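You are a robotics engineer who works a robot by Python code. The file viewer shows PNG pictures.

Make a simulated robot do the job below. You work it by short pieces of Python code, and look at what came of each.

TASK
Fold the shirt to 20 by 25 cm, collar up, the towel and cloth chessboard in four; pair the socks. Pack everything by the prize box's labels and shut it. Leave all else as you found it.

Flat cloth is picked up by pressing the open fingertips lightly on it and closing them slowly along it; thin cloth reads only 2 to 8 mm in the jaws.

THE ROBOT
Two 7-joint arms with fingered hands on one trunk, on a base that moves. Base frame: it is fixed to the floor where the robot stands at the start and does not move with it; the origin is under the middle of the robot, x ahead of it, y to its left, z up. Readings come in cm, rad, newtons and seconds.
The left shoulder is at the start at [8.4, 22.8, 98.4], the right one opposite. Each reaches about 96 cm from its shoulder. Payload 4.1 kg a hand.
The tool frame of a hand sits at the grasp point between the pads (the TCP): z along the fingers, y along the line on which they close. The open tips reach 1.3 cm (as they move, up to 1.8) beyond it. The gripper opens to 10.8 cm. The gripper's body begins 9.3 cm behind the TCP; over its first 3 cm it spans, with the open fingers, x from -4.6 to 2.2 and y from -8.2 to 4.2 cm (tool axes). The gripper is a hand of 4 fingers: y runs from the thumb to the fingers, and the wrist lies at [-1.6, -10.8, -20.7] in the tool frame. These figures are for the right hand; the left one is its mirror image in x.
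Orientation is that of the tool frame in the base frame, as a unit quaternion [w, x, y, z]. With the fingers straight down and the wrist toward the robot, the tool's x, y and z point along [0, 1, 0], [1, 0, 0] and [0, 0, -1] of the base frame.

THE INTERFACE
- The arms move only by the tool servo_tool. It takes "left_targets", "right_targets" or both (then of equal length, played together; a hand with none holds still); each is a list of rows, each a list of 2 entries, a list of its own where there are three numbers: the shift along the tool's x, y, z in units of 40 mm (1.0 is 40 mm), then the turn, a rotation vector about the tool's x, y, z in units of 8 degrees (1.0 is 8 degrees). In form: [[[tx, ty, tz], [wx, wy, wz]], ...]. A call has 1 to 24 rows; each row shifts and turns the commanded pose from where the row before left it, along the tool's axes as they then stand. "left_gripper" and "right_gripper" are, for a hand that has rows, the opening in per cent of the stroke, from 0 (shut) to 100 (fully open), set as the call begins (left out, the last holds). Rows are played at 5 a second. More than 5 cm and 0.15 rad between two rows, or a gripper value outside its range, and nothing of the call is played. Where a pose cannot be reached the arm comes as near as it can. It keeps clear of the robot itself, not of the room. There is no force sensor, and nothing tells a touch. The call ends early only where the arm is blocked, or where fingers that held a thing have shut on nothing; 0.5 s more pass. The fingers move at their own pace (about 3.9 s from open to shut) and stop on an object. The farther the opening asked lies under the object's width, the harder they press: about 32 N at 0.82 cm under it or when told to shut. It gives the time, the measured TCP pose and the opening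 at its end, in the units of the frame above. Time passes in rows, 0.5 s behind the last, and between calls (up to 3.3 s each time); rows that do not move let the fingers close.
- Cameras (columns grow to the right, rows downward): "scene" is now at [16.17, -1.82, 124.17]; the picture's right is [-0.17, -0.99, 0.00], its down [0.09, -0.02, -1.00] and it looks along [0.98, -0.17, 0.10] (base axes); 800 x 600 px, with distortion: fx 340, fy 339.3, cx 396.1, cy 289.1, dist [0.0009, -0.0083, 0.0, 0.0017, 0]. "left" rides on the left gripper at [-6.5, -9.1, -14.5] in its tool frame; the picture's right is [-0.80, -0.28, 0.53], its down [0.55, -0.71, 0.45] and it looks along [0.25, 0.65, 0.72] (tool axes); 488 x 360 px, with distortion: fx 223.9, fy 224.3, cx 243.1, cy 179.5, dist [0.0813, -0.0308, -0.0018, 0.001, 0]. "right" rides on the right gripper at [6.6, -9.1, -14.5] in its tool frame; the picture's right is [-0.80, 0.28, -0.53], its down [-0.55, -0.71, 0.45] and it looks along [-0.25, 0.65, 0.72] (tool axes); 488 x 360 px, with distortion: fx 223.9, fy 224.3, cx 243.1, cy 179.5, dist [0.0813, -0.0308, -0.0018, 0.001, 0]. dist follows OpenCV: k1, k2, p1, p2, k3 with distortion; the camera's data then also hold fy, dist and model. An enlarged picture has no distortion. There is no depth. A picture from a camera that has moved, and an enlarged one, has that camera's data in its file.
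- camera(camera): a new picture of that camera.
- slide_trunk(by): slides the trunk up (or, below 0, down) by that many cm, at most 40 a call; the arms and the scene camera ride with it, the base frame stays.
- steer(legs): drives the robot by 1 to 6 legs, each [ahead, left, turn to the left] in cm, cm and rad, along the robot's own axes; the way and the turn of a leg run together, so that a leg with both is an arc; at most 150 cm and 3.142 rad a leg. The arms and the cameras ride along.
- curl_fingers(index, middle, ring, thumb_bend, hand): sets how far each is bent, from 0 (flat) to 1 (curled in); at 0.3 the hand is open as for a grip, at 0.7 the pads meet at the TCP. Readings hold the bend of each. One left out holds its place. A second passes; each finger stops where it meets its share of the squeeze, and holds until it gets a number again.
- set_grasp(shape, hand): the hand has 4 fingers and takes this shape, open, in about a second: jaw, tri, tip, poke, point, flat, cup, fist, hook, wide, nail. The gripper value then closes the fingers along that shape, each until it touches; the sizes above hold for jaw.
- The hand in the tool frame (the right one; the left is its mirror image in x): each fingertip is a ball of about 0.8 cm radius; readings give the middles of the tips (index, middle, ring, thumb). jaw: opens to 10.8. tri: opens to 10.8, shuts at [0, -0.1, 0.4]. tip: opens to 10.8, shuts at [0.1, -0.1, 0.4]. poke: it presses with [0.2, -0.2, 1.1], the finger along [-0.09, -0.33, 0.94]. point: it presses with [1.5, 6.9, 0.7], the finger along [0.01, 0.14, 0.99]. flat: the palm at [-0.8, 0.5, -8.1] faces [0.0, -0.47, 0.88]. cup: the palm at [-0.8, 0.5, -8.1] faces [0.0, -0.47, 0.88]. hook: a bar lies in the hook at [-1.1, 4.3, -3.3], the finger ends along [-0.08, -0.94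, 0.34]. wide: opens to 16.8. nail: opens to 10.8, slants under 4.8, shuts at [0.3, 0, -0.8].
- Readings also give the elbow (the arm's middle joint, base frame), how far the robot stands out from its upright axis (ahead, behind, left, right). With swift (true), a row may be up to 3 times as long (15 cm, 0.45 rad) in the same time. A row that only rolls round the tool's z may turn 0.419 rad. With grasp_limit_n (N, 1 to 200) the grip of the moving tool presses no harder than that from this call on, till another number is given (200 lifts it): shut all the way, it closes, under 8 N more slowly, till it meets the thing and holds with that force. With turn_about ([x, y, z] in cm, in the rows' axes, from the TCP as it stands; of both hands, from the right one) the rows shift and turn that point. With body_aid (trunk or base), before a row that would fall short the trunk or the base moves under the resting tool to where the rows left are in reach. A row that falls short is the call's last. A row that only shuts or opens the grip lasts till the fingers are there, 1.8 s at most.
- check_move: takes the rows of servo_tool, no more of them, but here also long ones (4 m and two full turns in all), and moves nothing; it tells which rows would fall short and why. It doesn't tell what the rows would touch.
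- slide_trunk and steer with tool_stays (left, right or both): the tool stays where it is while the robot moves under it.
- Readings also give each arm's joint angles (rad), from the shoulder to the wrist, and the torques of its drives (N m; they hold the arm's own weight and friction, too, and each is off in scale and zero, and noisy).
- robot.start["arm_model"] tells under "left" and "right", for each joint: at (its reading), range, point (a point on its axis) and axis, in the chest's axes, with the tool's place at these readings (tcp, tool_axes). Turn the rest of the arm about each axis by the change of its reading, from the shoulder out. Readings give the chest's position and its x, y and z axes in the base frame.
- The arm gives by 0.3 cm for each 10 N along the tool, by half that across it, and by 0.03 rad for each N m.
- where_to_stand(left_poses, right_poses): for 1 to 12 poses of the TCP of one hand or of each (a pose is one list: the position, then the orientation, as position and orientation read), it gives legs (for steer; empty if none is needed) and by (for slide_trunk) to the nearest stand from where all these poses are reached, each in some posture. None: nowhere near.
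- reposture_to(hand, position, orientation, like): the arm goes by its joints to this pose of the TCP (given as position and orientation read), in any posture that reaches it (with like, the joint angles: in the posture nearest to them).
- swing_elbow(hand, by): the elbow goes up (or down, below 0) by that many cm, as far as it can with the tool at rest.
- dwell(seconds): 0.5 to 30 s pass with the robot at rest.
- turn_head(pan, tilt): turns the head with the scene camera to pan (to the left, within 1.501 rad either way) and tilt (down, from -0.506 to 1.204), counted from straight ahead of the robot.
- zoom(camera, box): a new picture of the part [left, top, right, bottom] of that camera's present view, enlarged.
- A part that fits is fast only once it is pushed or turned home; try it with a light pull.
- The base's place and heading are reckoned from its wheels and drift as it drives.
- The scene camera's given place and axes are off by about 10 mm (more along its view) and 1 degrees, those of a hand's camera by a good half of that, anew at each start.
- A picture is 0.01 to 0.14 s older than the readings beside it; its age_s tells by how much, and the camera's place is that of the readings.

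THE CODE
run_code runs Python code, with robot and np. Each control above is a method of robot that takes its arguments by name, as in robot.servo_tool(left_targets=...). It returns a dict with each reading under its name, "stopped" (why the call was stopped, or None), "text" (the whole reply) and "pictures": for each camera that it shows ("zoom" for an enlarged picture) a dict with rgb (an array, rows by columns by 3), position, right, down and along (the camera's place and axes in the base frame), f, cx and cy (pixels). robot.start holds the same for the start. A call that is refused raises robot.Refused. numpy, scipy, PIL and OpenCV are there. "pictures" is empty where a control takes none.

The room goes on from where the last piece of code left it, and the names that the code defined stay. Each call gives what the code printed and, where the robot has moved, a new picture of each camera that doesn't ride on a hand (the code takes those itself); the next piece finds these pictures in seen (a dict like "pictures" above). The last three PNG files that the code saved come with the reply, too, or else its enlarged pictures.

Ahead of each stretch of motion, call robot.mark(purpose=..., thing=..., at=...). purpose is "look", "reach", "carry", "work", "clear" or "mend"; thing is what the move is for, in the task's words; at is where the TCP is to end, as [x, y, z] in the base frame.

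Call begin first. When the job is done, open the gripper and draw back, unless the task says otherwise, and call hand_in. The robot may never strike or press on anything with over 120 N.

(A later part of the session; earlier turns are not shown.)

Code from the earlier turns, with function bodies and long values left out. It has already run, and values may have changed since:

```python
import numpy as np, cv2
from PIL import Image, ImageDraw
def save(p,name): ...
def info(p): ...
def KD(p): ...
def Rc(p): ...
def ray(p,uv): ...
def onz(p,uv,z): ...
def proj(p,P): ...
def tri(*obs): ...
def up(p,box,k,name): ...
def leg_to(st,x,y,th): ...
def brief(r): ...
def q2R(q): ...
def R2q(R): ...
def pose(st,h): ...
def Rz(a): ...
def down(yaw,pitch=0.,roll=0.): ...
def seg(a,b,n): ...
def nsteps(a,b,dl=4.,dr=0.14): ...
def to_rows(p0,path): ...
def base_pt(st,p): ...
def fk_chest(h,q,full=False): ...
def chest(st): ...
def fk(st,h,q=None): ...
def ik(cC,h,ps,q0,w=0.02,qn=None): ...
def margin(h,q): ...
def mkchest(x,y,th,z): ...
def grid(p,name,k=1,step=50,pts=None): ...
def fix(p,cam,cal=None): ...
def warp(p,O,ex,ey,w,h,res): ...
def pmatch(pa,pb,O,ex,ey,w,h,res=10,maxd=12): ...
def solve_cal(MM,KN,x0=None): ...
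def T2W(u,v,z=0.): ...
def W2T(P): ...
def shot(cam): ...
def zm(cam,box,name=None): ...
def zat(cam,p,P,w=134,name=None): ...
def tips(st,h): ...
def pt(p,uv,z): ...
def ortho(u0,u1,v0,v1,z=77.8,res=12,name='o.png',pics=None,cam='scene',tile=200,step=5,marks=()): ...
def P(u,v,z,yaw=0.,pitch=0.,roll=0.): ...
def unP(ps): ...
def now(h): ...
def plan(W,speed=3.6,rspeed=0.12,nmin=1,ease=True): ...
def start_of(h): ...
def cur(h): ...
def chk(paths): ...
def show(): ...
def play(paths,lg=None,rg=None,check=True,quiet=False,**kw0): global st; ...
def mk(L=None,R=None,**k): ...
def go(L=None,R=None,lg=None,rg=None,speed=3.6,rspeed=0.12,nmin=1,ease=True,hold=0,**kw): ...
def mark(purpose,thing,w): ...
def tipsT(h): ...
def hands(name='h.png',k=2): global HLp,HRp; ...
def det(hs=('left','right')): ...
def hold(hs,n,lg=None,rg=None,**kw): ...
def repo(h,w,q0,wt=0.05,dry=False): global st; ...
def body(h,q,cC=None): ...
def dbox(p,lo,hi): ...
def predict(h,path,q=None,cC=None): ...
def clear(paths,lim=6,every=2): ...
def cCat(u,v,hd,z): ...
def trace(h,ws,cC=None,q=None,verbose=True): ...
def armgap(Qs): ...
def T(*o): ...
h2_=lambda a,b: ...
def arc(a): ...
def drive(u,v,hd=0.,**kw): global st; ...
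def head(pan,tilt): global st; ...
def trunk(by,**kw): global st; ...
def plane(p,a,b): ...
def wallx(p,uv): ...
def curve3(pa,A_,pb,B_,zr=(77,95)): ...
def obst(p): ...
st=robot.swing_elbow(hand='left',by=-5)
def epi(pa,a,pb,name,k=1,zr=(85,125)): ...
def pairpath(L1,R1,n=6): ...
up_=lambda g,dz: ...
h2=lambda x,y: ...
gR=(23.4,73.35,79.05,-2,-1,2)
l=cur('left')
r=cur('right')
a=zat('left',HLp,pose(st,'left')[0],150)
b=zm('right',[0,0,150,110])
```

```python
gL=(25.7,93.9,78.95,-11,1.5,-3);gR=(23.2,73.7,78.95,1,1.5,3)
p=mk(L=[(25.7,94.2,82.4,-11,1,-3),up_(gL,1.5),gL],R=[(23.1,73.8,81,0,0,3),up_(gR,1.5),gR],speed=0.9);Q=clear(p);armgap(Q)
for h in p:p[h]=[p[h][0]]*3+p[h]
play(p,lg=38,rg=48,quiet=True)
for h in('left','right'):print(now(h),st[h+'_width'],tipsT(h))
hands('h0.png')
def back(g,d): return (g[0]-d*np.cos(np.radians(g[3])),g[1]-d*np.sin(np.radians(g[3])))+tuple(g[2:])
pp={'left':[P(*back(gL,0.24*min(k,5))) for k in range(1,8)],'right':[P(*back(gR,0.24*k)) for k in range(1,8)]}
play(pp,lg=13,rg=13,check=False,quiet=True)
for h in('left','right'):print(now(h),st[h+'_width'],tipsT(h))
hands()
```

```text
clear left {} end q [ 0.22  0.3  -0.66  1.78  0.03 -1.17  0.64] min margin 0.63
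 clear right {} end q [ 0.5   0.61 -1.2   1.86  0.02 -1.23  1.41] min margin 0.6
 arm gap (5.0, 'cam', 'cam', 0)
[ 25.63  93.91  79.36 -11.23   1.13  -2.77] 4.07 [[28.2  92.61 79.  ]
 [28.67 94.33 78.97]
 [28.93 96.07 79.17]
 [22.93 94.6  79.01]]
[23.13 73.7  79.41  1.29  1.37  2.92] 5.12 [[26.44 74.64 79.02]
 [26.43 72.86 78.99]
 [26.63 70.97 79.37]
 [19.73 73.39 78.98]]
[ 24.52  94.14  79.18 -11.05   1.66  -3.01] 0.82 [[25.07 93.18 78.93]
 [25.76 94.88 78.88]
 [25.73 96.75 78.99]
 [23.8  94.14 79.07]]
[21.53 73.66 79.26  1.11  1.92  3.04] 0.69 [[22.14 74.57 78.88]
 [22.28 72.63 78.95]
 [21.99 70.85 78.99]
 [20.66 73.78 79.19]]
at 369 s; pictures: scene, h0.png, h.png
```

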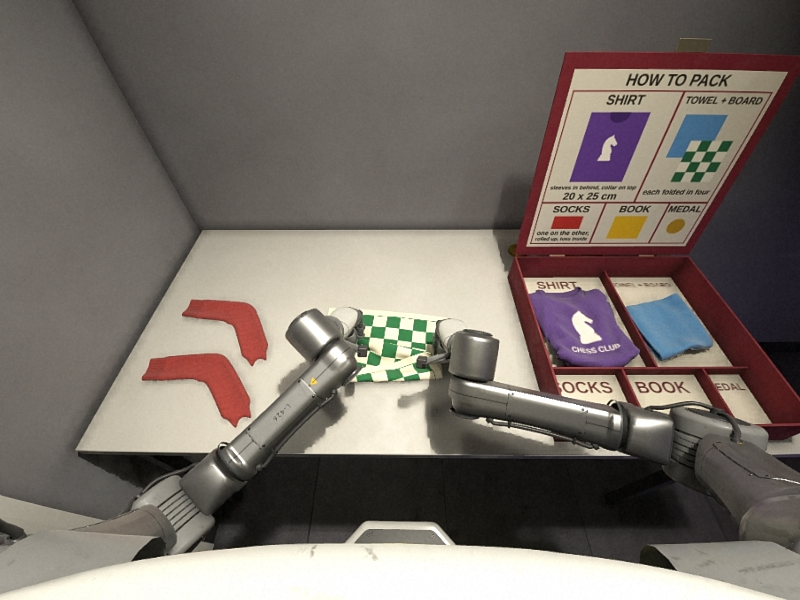

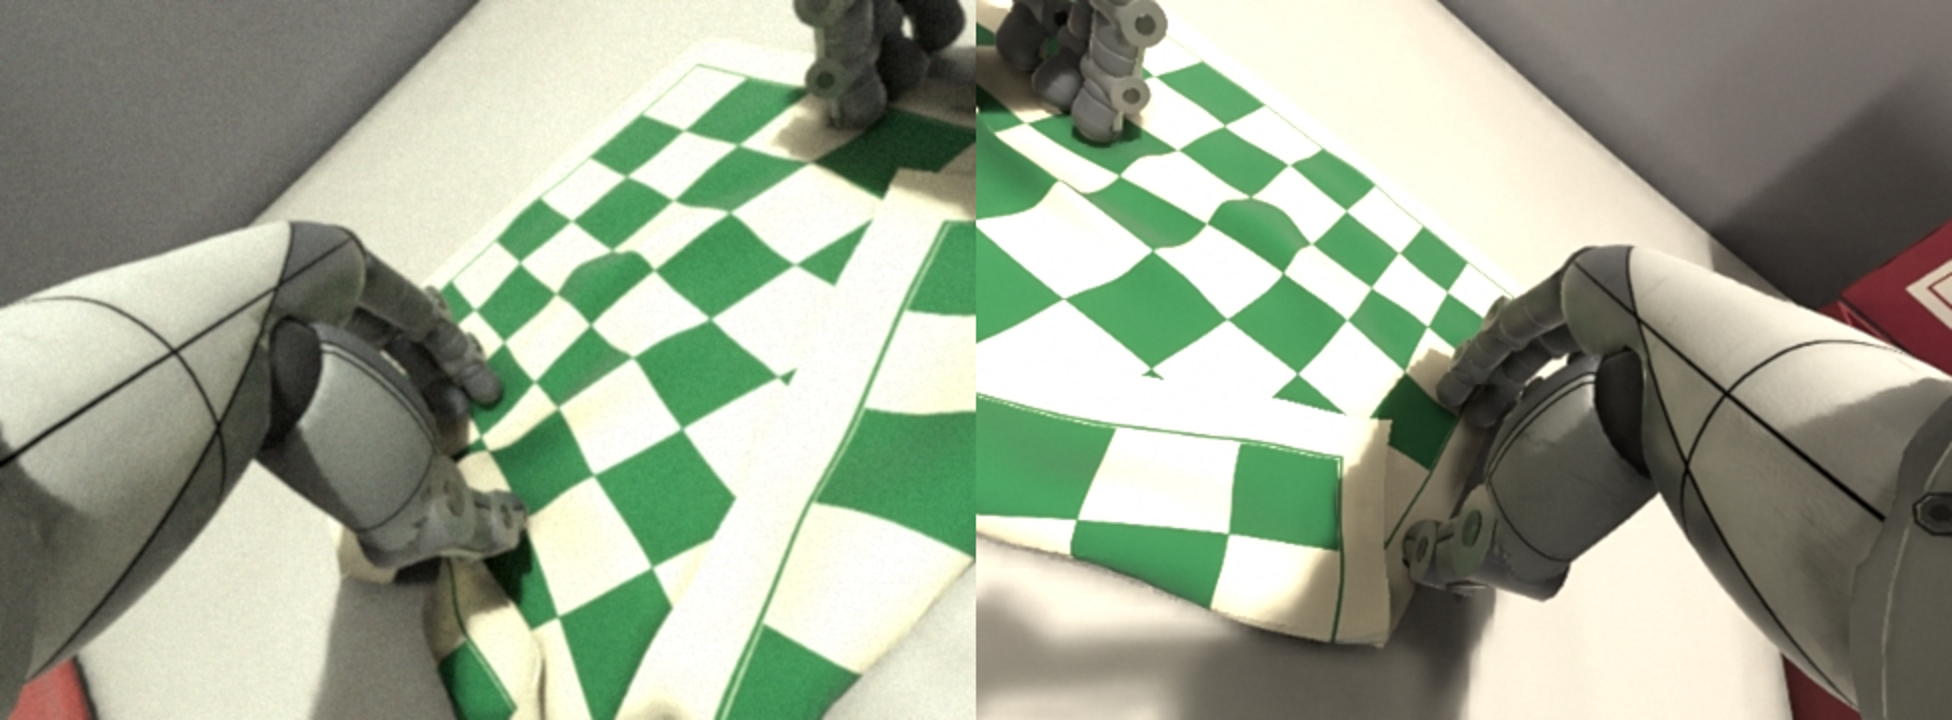

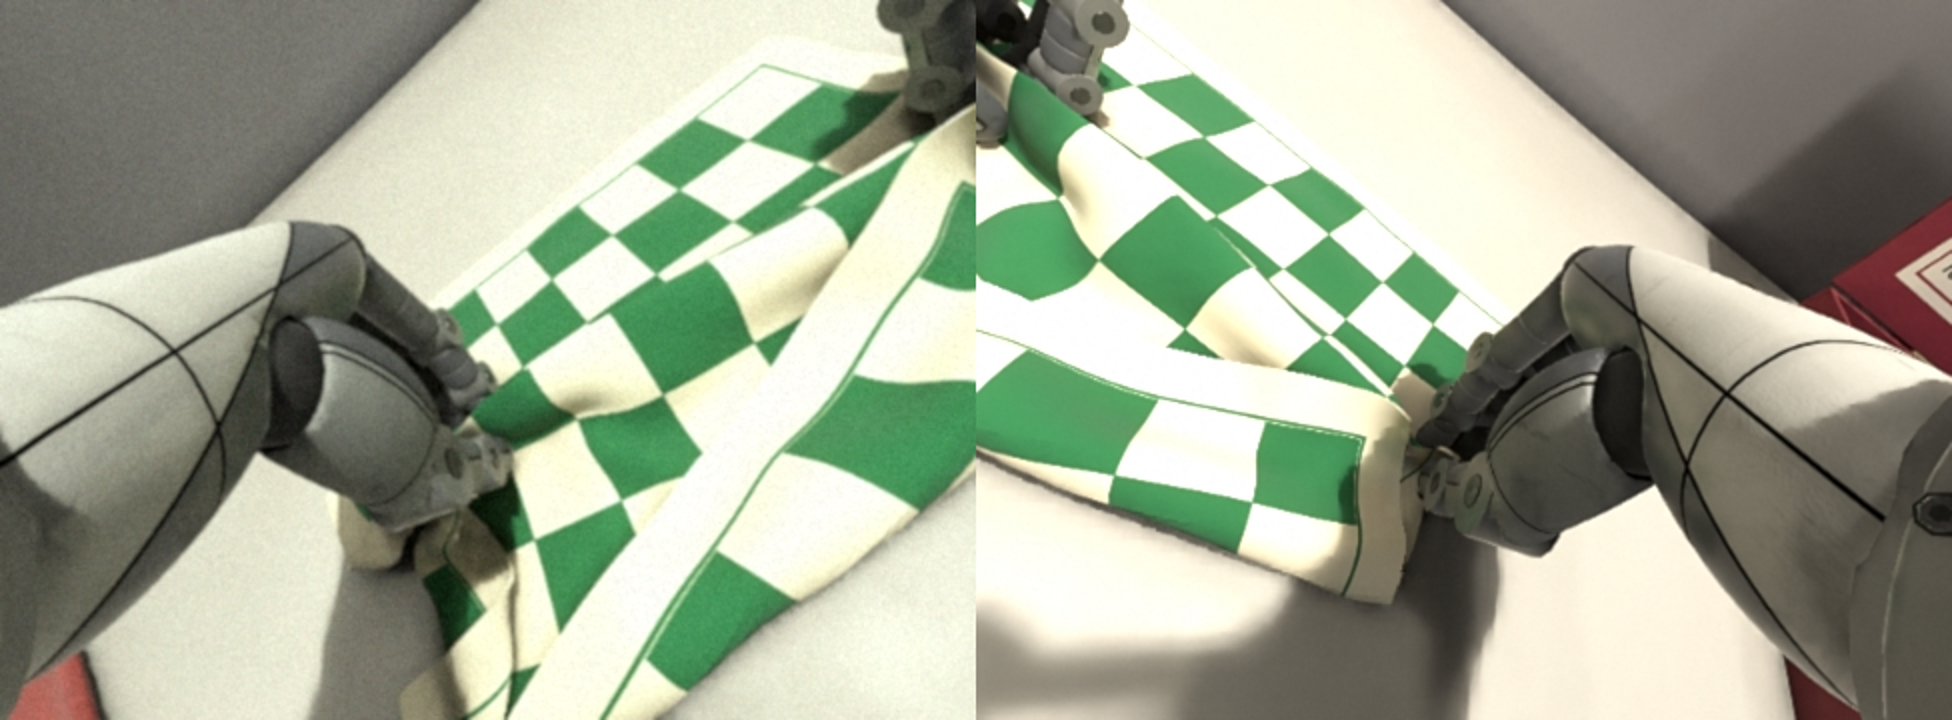

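```python
b=zat('right',HRp,pose(st,'right')[0],110);a=zm('left',[380,0,488,80])
A_=np.zeros((360,488,3),np.uint8);A_[:min(360,a['rgb'].shape[0])]=a['rgb'][:360,:488]
Image.fromarray(np.hstack([A_,b['rgb'][:360]])).resize((1952,720),Image.LANCZOS).save('z2.png')
S=shot('scene');Z=zat('scene',S,T2W(22,78,79),110,'z1.png')
```

```text
at 369 s; pictures: z2.png, z1.png
```

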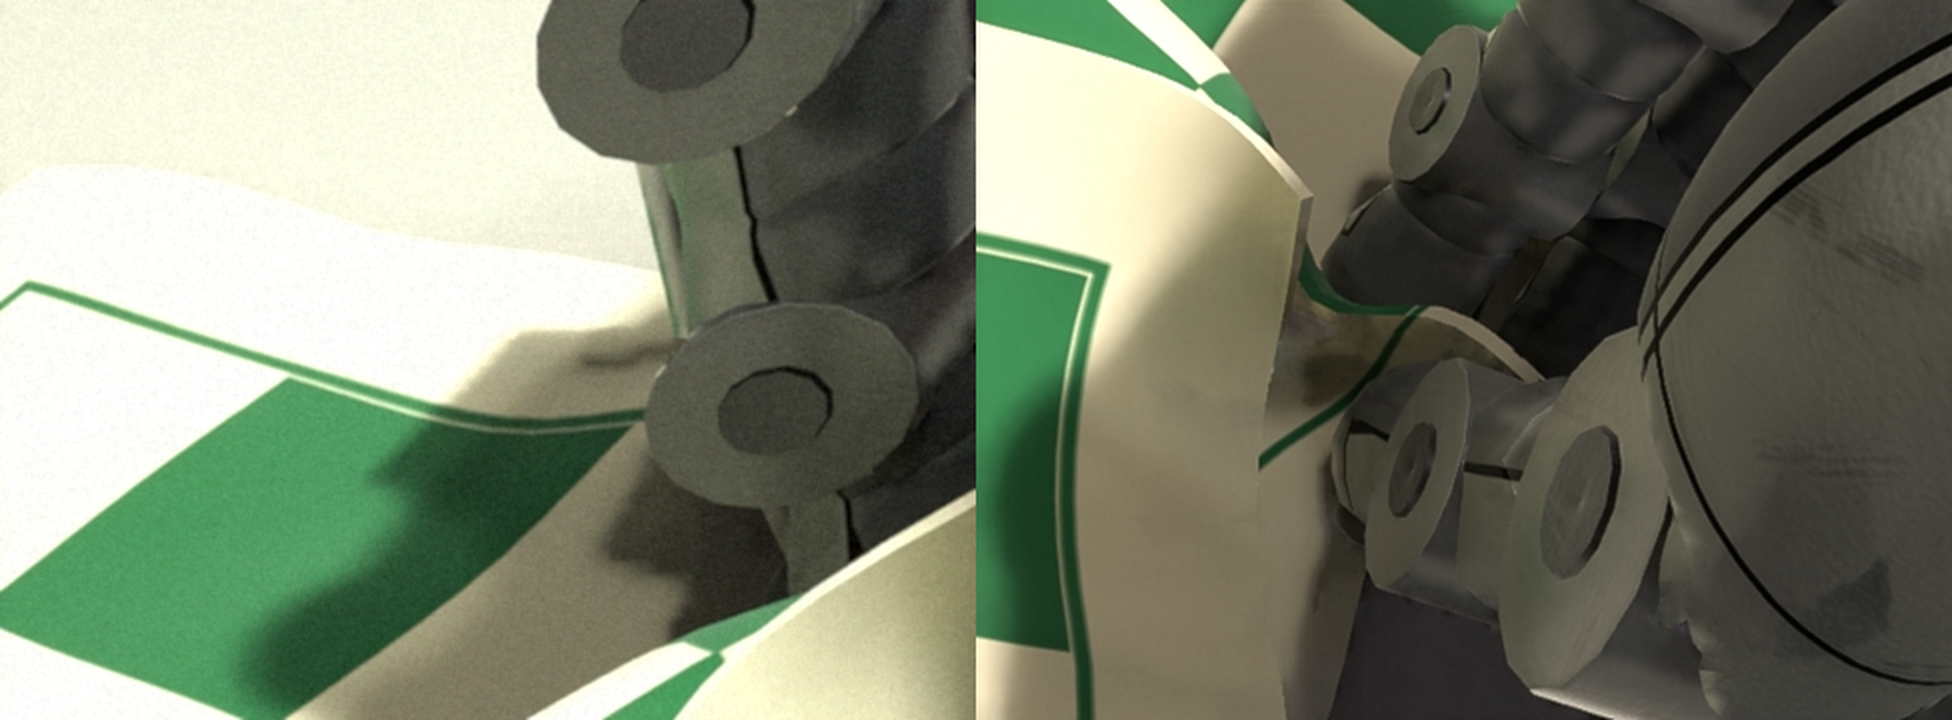

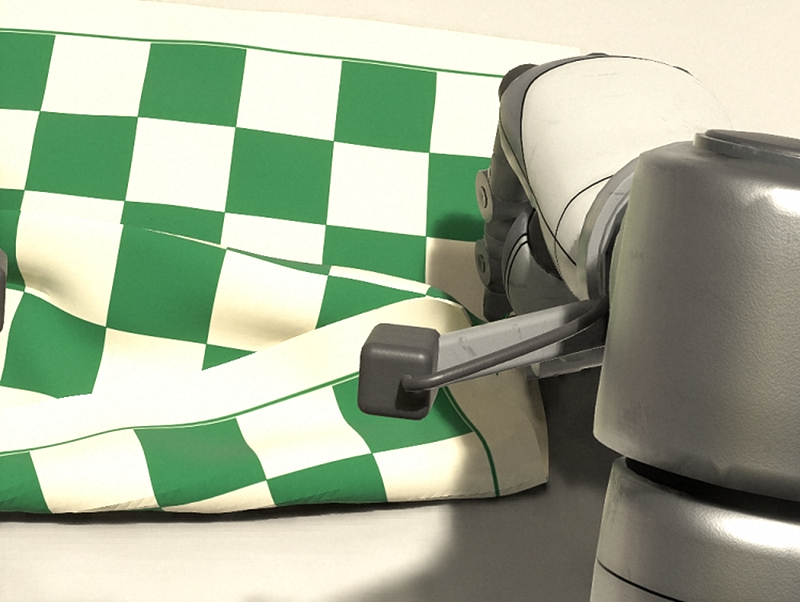

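```python
try: hold(('left','right'),3,lg=0,rg=0,quiet=True)
except RuntimeError as e: print(e)
for h in('left','right'):print(now(h),st[h+'_width'],st[h+'_bend'])
l=cur('left');r=cur('right')
Lw=[(l[0],l[1],82,-11,1.5,-3),(27,94.4,90,-11,3,-3),(31,94.6,98.5,-11,5,-3)]
Rw=[(r[0],r[1],82,1,1.5,3),(25.5,73.7,90,5,3,3),(31,73.8,98.5,9,5,3)]
p=mk(L=Lw,R=Rw,speed=2.2);Q=clear(p);armgap(Q)
print(np.linalg.norm(l[:3]-r[:3]),[round(float(np.linalg.norm(a[0]-b[0])),1) for a,b in zip(p['left'],p['right'])])
mark('work','cloth chessboard',Rw[-1])
for h in p:p[h]+=[p[h][-1]]*2
play(p)
hands()
S=shot('scene');Z=zat('scene',S,T2W(31,85,91),220,'z1.png')
```

```text
[ 24.49  94.11  79.19 -11.2    1.79  -3.23] 0.21 [0.7, 0.71, 0.71, 0.69]
[21.46 73.73 79.28  1.11  1.92  3.04] 0.0 [0.7, 0.71, 0.72, 0.67]
 clear left {} end q [ 0.5   0.33 -0.51  2.02  0.23 -1.57  0.61] min margin 0.43
 clear right {} end q [ 0.8   0.73 -1.02  2.05  0.42 -1.36  1.2 ] min margin 0.44
 arm gap (5.7, 'cam', 'cam', 0)
20.677340647144025 [20.7, 20.7, 20.7, 20.7, 20.7, 20.7, 20.8, 20.8, 20.8, 20.8, 20.8, 20.8]
t 374.0 stopped None base [-32.13  83.63] -0.009 chest 129.59
  left [ 30.95  94.66  98.47 -10.97   5.    -2.85] err [-0.05  0.06 -0.03] w 0.0 elbow [ -3. 117.  99.] q [ 0.49  0.33 -0.51  2.04  0.22 -1.58  0.62]
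  right [30.88 73.8  98.45  8.82  5.12  2.81] err [-0.12 -0.   -0.05] w 0.0 elbow [  3.  40. 111.] q [ 0.8   0.73 -1.03  2.08  0.4  -1.37  1.22]
at 376 s; pictures: scene, h.png, z1.png
```

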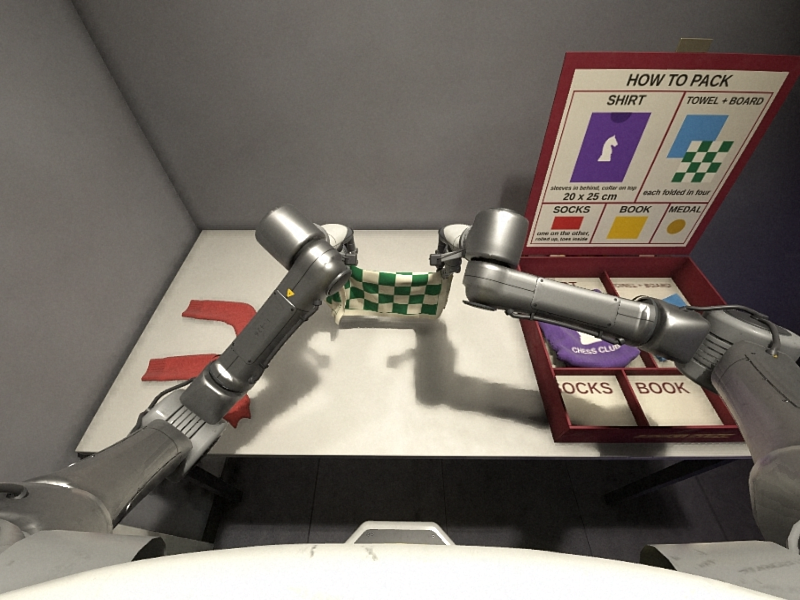

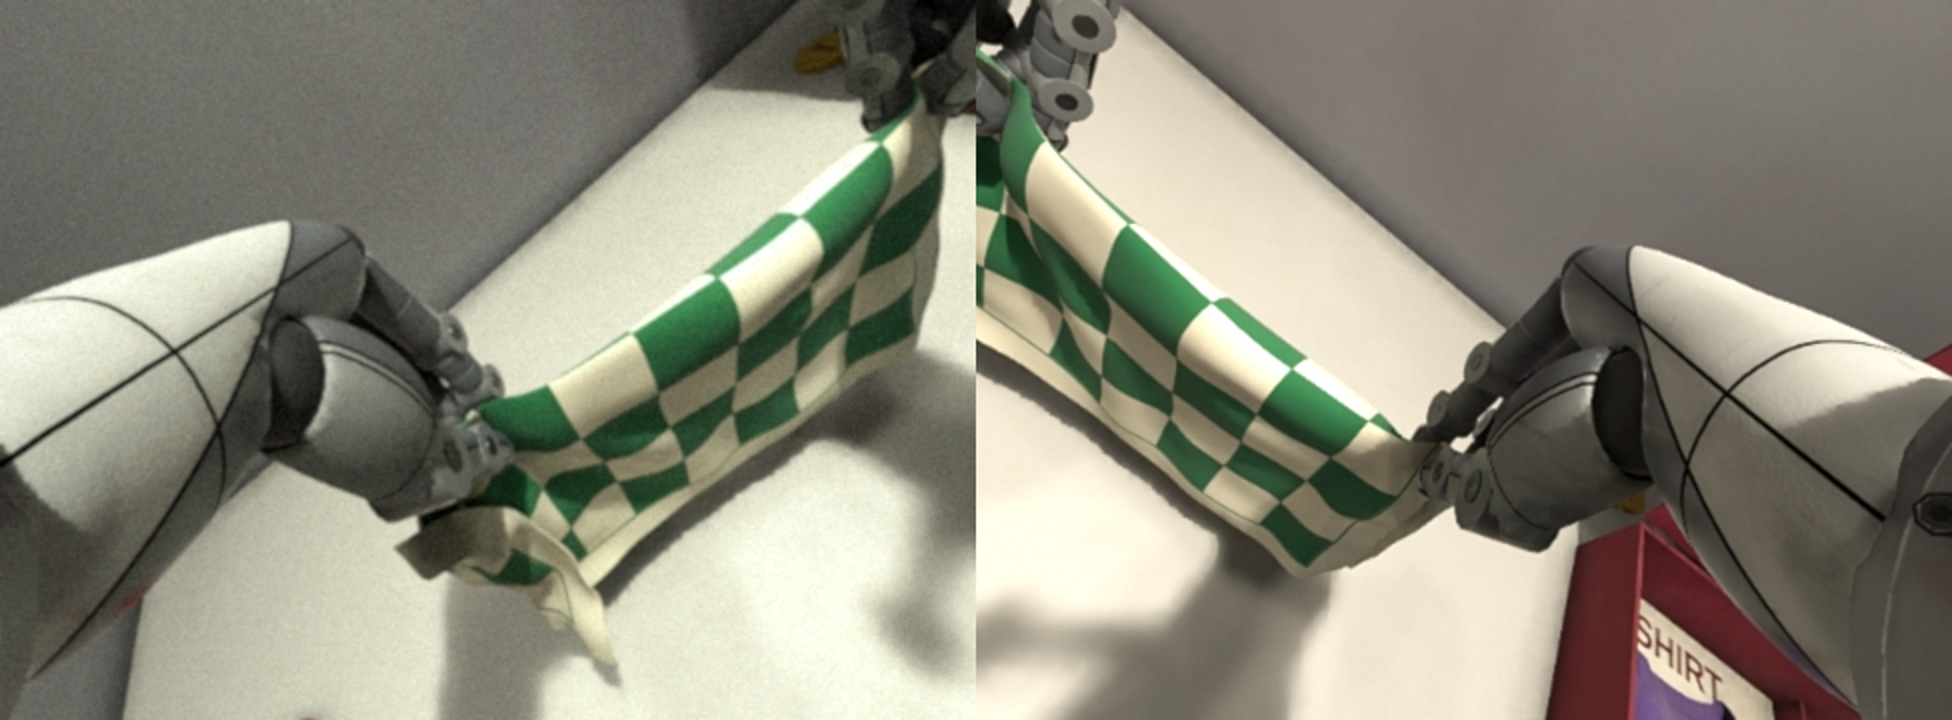

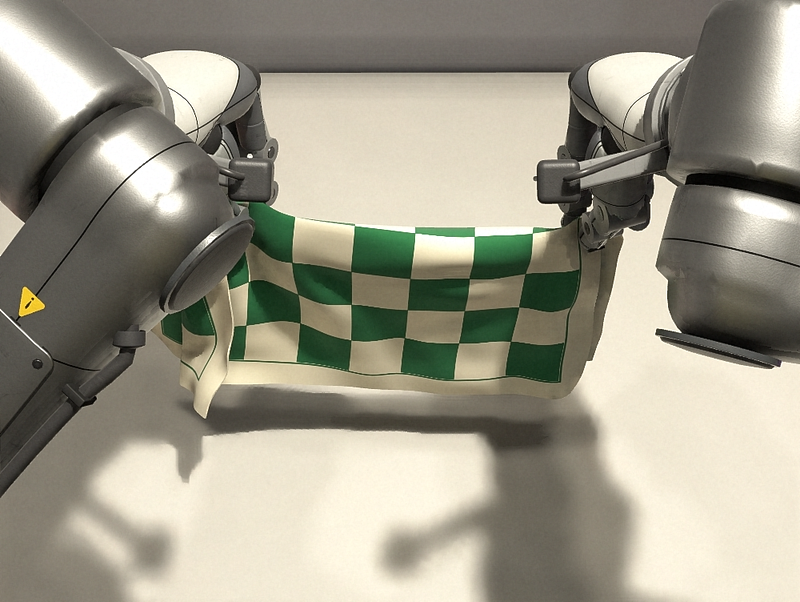

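```python
a=zm('left',[170,220,350,353]);Image.fromarray(a['rgb']).resize((976,720),Image.LANCZOS).save('z2.png')
S=shot('scene');Z=zat('scene',S,T2W(30,98,89),90,'z1.png')
print(tipsT('left'))
```

```text
[[31.64 93.54 98.07]
 [31.69 95.53 98.17]
 [31.53 97.46 98.19]
 [30.47 94.52 98.34]]
at 376 s; pictures: z2.png, z1.png
```

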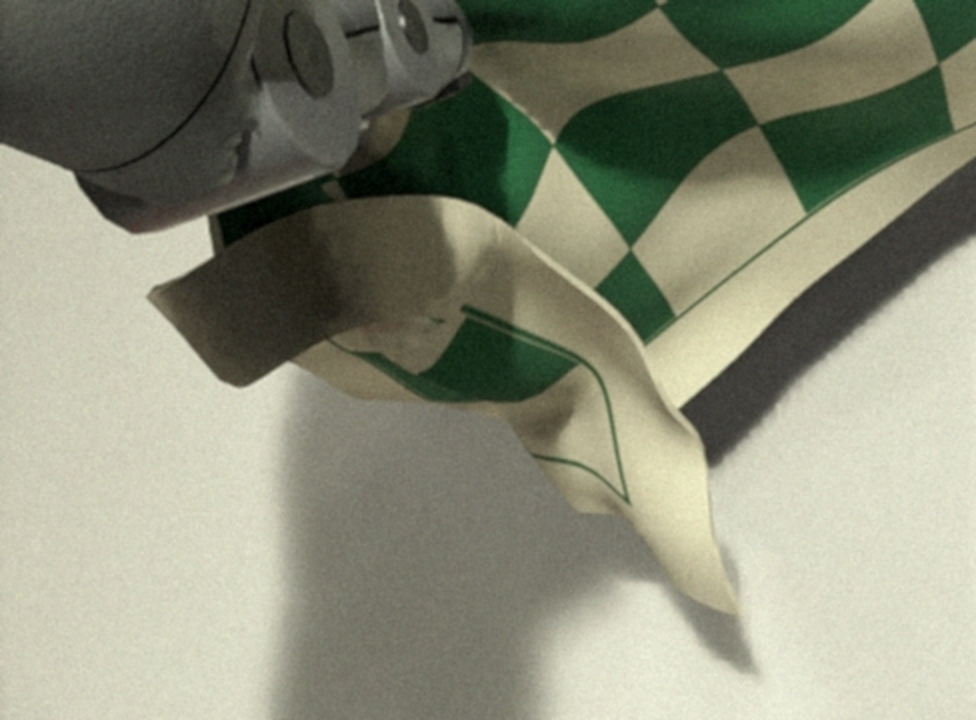

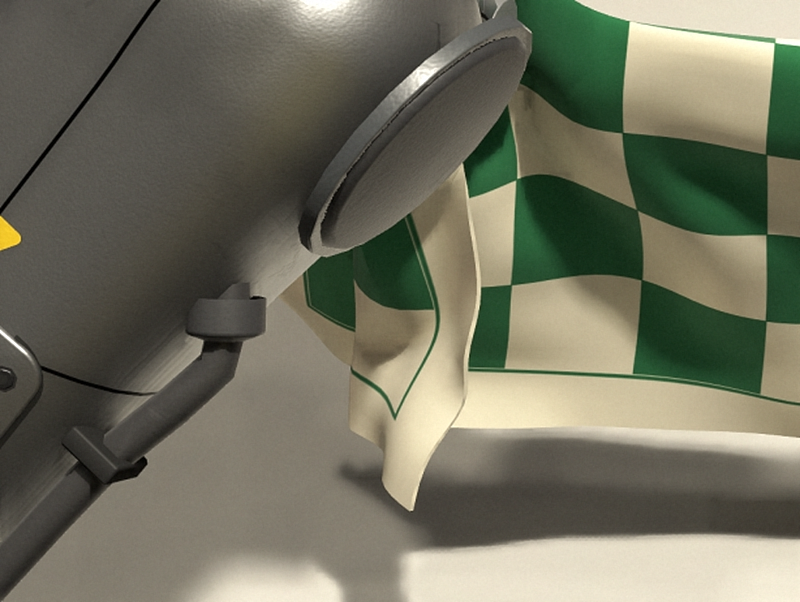

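```python
Lw=[(24.5,95,93.6,-11,0,-3),(27,95,89.5,-11,-4,-3),(33.5,95.2,84,-11,-8,-3),(39.5,95.3,80.4,-11,-10,-3)]
Rw=[(24.5,73.8,93.6,9,0,3),(27,73.8,89.5,9,-4,3),(33.5,73.9,84,9,-8,3),(39.5,74,80.4,9,-10,3)]
p=mk(L=Lw,R=Rw,speed=2.4);print(chk(p),len(p['left']));Q=clear(p);armgap(Q)
trace('right',[(39.5,74,80.4,9,-10,3),(35,78,88,40,0,0),(32,87,84,88,0,0),(32,87,79,88,0,0),(32,87,100,88,0,0)])
```

```text
(True, 'every row is in reach') 14
 clear left {} end q [ 0.64  0.25 -0.57  1.26  0.39 -1.21  0.48] min margin 0.38
 clear right {} end q [ 0.87  0.46 -1.14  1.29  0.66 -1.02  0.93] min margin 0.35
 arm gap (6.7, 'cam', 'cam', 6)
right err 0.01 margin 0.78 end q [ 1.21  0.58 -1.14  1.6   1.56 -1.01 -0.4 ] elbow [ 12.  49. 122.] {}
at 376 s; pictures: scene
```

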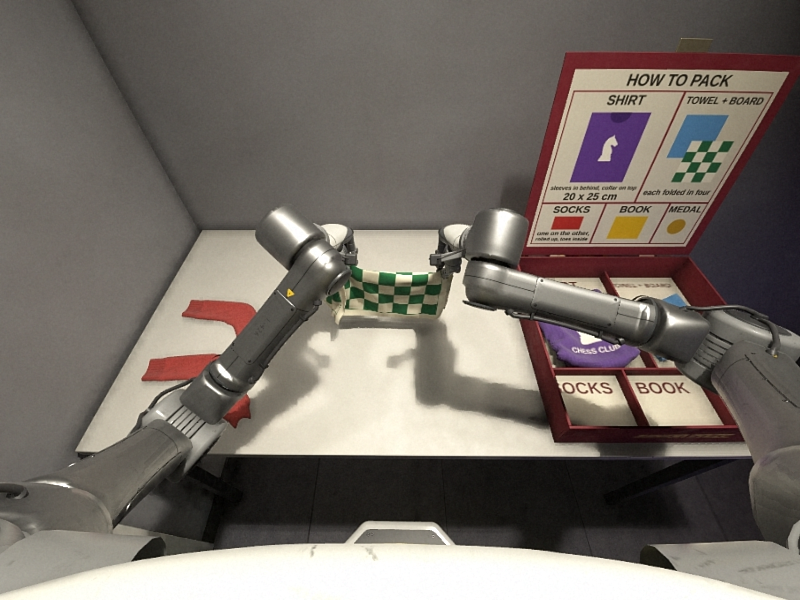

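```python
Lw=[(24.5,95,92.6,-11,0,-3),(27.5,95,88.6,-11,-4,-3),(33.5,95.2,83.7,-11,-8,-3),(39.5,95.3,80.4,-11,-10,-3)]
Rw=[(24.5,73.8,92.6,9,0,3),(27.5,73.8,88.6,9,-4,3),(33.5,73.9,83.7,9,-8,3),(39.5,74,80.4,9,-10,3)]
mark('work','cloth chessboard',Rw[-1])
go(L=Lw,R=Rw,speed=2.4)
hands()
o=ortho(15,50,66,110,z=78.2,res=22,name='o.png')
print(tipsT('left'))
```

```text
t 379.0 stopped None base [-32.13  83.63] -0.009 chest 129.49
  left [ 39.47  95.32  80.4  -11.2  -10.    -3.2 ] err [-0.03  0.02  0.  ] w 0.0 elbow [  1. 112. 101.] q [ 0.63  0.25 -0.56  1.29  0.38 -1.23  0.48]
  right [ 39.4   74.08  80.45   9.15 -10.28   3.09] err [-0.1   0.08  0.05] w 0.0 elbow [  7.  49. 109.] q [ 0.87  0.48 -1.15  1.32  0.66 -1.02  0.94]
[[40.02 94.21 79.79]
 [40.12 96.2  79.96]
 [39.99 98.13 80.1 ]
 [38.98 95.18 80.39]]
at 380 s; pictures: scene, h.png, o.png
```

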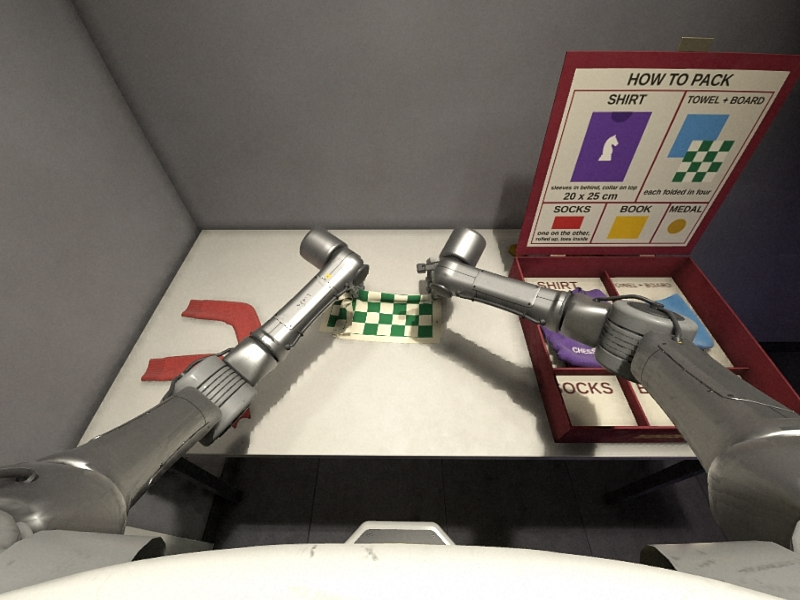

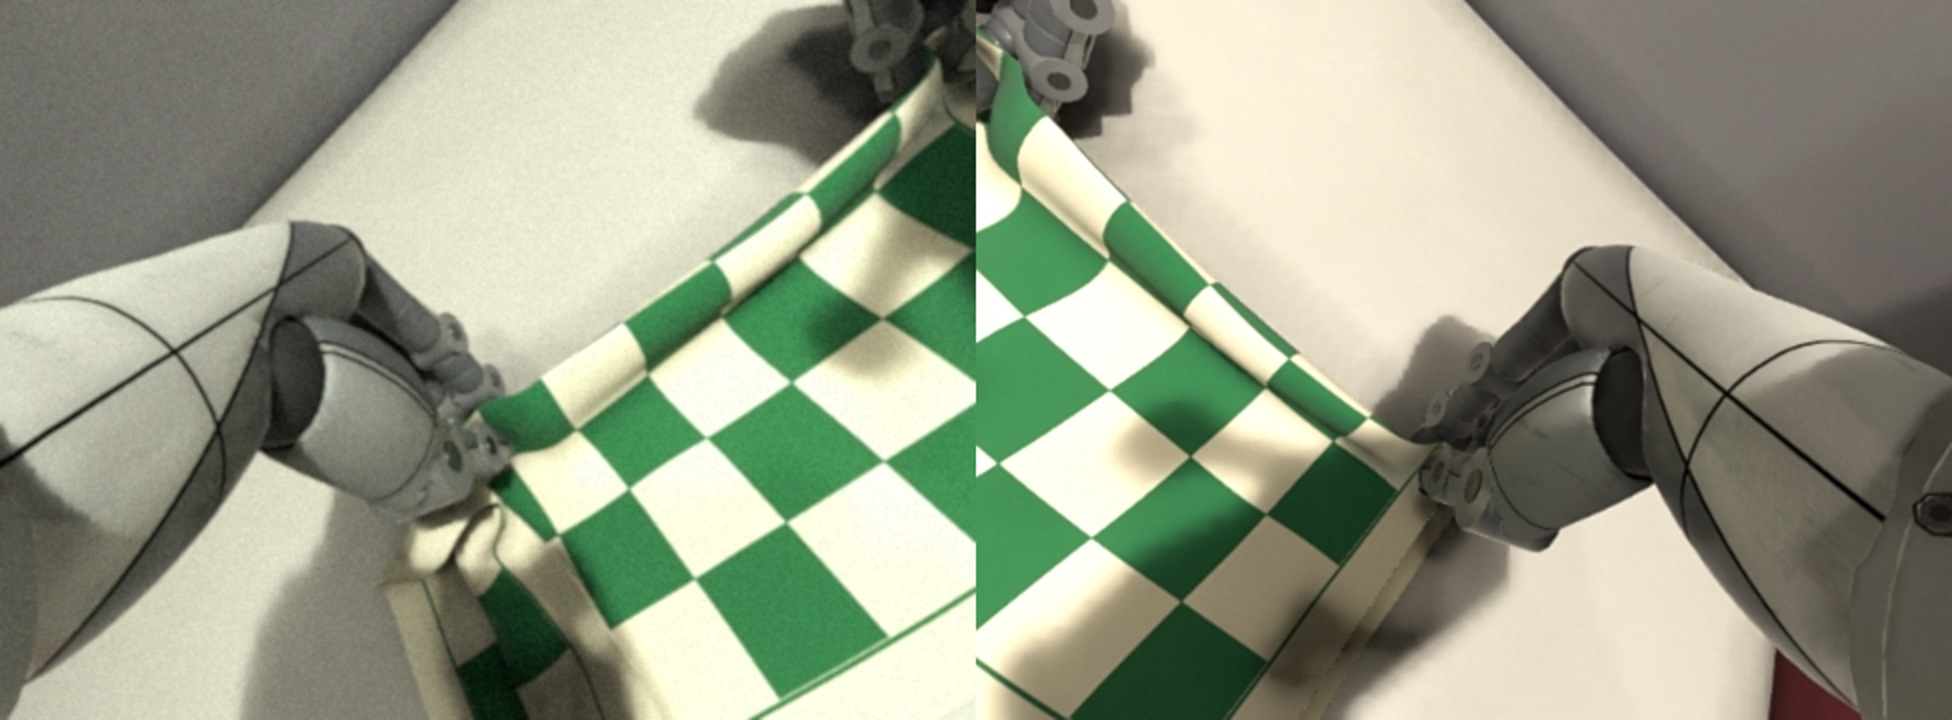

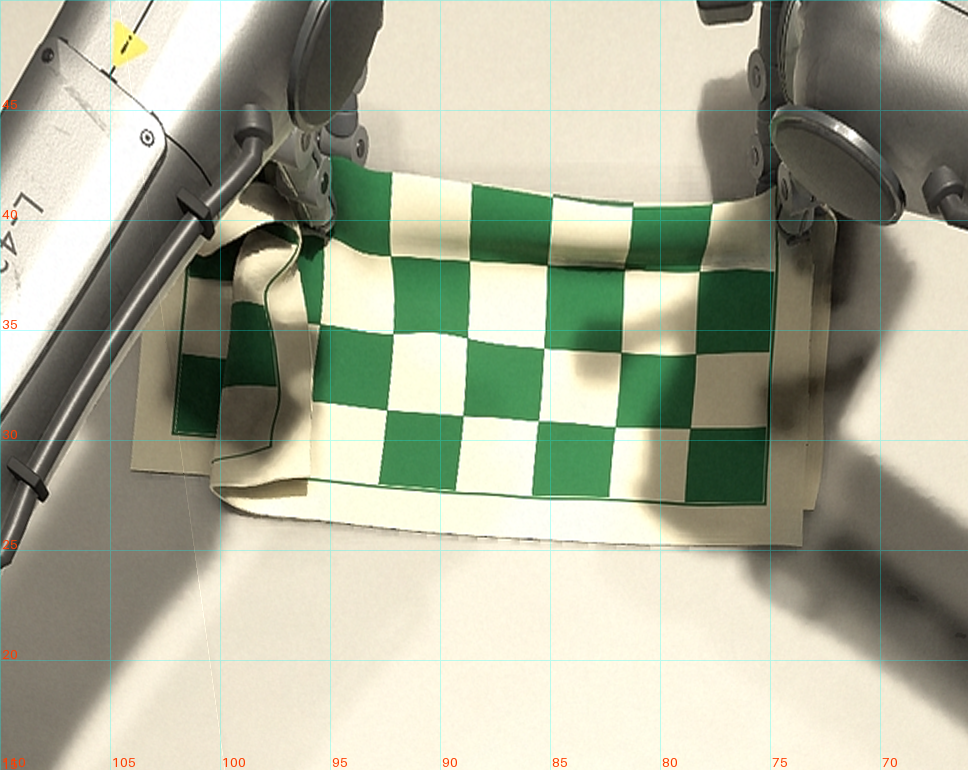

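```python
S=shot('scene');Z=zat('scene',S,T2W(34,98,79),80,'z1.png')
a=zm('left',[180,225,362,359]);Image.fromarray(a['rgb']).resize((976,720),Image.LANCZOS).save('z2.png')
```

```text
at 380 s; pictures: z1.png, z2.png
```

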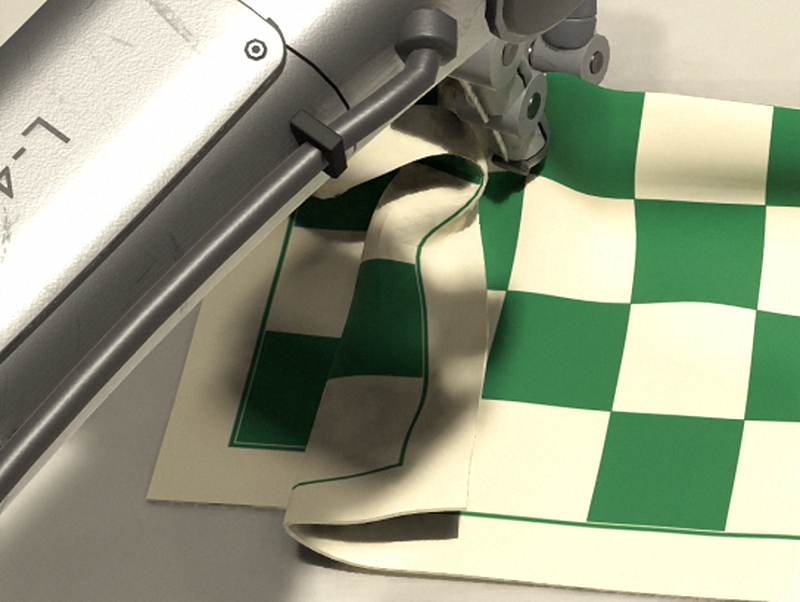

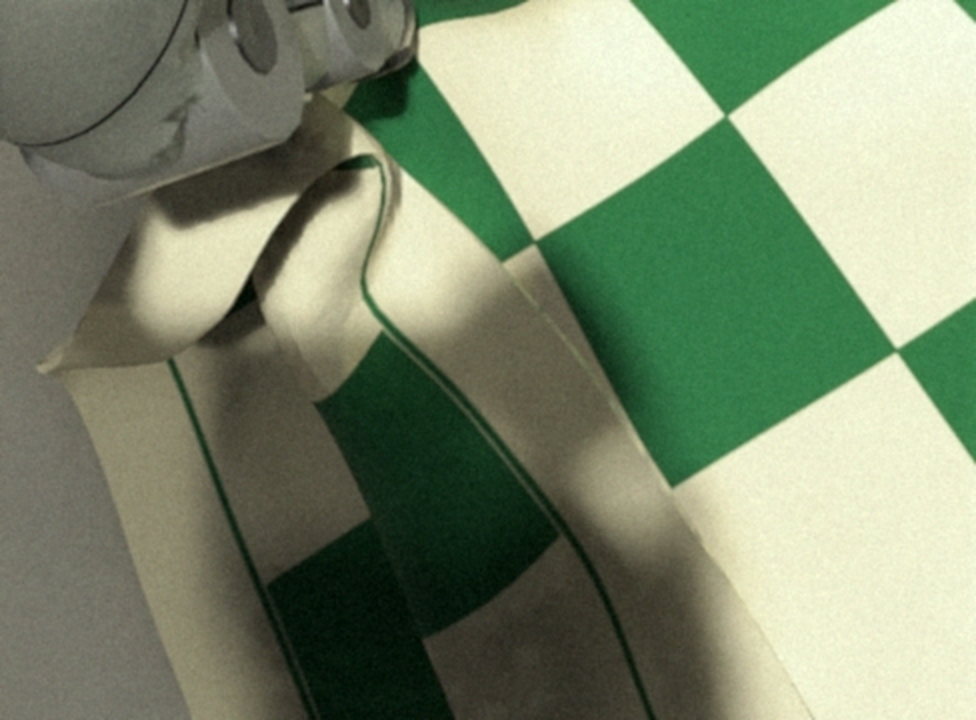

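```python
print('bend',T((Z,(481,180)),(a,h2(380,160))))
print('line',T((Z,(419,250)),(a,h2(364,285))))
print('sq',T((Z,(418,265)),(a,h2(382,332))),T((Z,(425,377)),(a,h2(560,535))))
print('base vertex',T((Z,(507,291)),(a,h2(535,241))))
e=[h2(*p) for p in [(318,95),(350,118),(385,150),(440,200),(500,258),(560,330),(610,400),(672,490),(740,600),(810,715)]]
r=curve3(Z,[(487,180),(481,205),(484,250),(488,292),(488,350),(481,399),(472,450)],a,e,(76,84))
print('left end',T((Z,(300,200)),(a,h2(172,360))))
```

```text
bend (array([37.17, 96.07, 80.49]), array([0.01, 0.01]))
line (array([36.56, 97.97, 78.28]), array([0.07, 0.07]))
sq (array([35.77, 97.9 , 78.72]), array([0.12, 0.12])) (array([32.4 , 97.42, 78.28]), array([0.1, 0.1]))
base vertex (array([35.58, 95.55, 77.72]), array([0.04, 0.04]))
(487, 180) [array([37.1, 95.9, 80.6])]
(481, 205) [array([37.3, 96.2, 79.3])]
(484, 250) [array([36.2, 96.1, 78.7])]
(488, 292) [array([34.8, 95.8, 78.7])]
(488, 350) [array([32. , 95.5, 80. ])]
(481, 399) []
(472, 450) []
left end (array([ 37.44, 101.04,  79.2 ]), array([0.09, 0.09]))
at 380 s; pictures: none, as the robot has not moved
```

```python
mark('work','cloth chessboard',(38,109,82))
go(L=[(39.4,94.6,80.2,-8,-8,-2)],lg=22,hold=2,quiet=True)
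print(tipsT('left'))
go(L=[(39.2,95.2,79.75,-6,-6,0),(38.9,100,79.7,-5,-6,0),(38.3,105.5,79.8,-5,-6,0),(37.5,109,82.5,-5,-4,0)],speed=1.5)
hands()
o=ortho(15,50,66,112,z=78.2,res=22,name='o.png')
```

```text
[[41.18 93.55 79.5 ]
 [41.39 95.39 79.47]
 [41.7  97.1  79.82]
 [37.21 95.07 80.16]]
t 383.6 stopped None base [-32.13  83.63] -0.009 chest 129.54
  left [ 37.46 109.06  82.45  -4.95  -3.9   -0.12] err [-0.04  0.06 -0.05] w 2.52 elbow [ -4. 121. 100.] q [ 0.46  0.46 -0.46  1.54  0.35 -1.21  0.48]
  right [ 39.44  74.08  80.44   9.21 -10.03   3.01] err [-0.06  0.08  0.04] w 0.0 elbow [  6.  49. 109.] q [ 0.87  0.48 -1.15  1.32  0.66 -1.02  0.94]
at 384 s; pictures: scene, h.png, o.png
```

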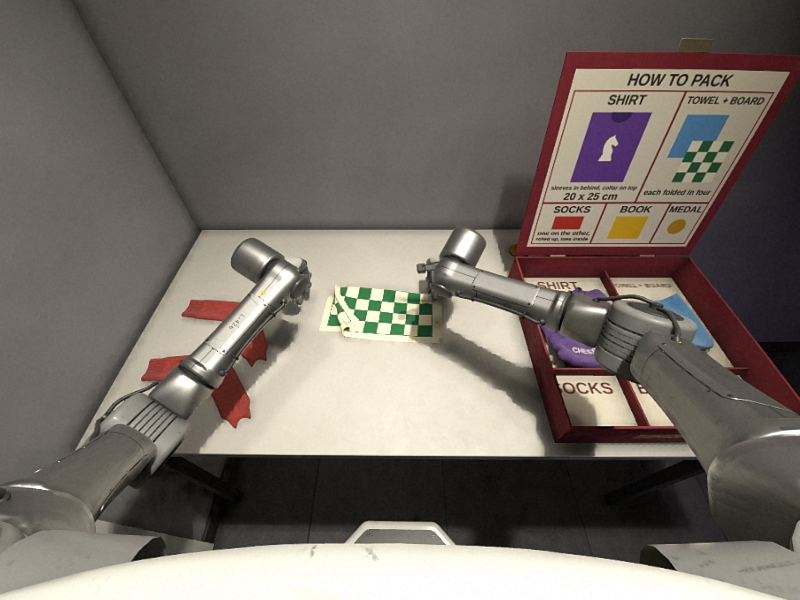

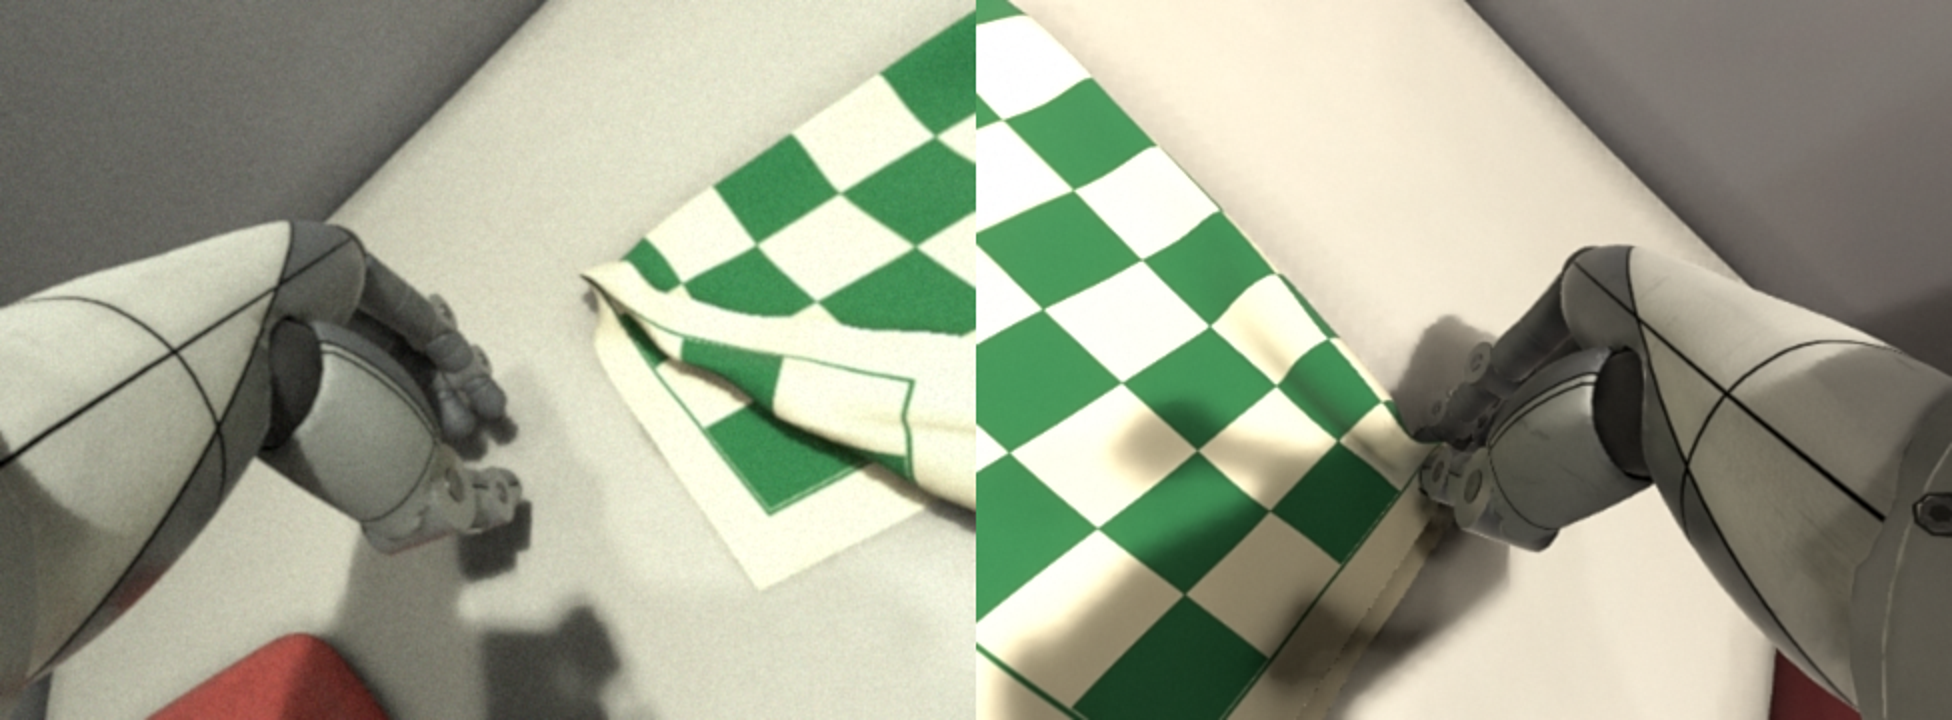

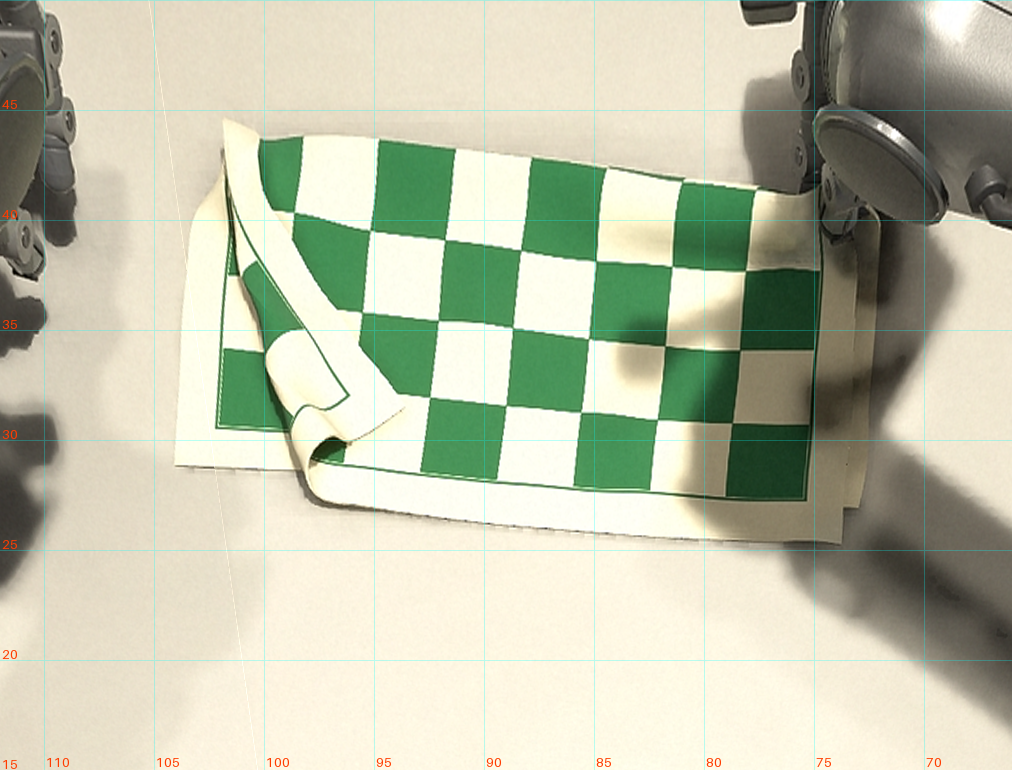

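```python
mark('clear','cloth chessboard',(41,74,84))
hold(('right',),3,rg=35,quiet=True)
g2=(36.8,88.4,79.15,85,1.5,0)
Rw=[(41,74,80.9,9,-10,3),(41.5,74.5,85,14,-8,2),(39,82,87,55,-2,0),(36.8,88.4,84.5,85,1.5,0)]
Lw=[(37,109.5,84,-6,-3,0),(35.5,110.5,87.5,-10,0,0),(32,112,93,-20,0,0),(30,112,96,-25,0,0)]
p=mk(L=Lw,R=Rw,speed=3.0);print(chk(p),len(p['left']));Q=clear(p);armgap(Q)
play({h:p[h][:3] for h in p},quiet=True)
mark('reach','cloth chessboard',g2)
play({h:p[h][3:] for h in p},rg=55)
hands()
o=ortho(15,50,66,112,z=78.2,res=22,name='o.png')
```

```text
(True, 'every row is in reach') 14
 clear left {} end q [ 0.38  0.73 -0.33  2.02  0.74 -1.37  0.26] min margin 0.49
 clear right {} end q [ 1.06  0.32 -1.13  1.11  1.54 -0.9  -0.74] min margin 0.72
 arm gap (20.7, 'palm', 'palm', 6)
t 390.0 stopped None base [-32.13  83.63] -0.009 chest 129.52
  left [ 29.87 112.11  96.01 -25.07   0.1   -0.05] err [-0.13  0.11  0.01] w 2.52 elbow [ -8. 132. 104.] q [ 0.37  0.75 -0.33  2.04  0.74 -1.36  0.27]
  right [36.66 88.48 84.56 85.36  1.15  0.01] err [-0.14  0.08  0.06] w 5.94 elbow [ 11.  56. 114.] q [ 1.09  0.35 -1.19  1.14  1.58 -0.86 -0.72]
at 390 s; pictures: scene, h.png, o.png
```

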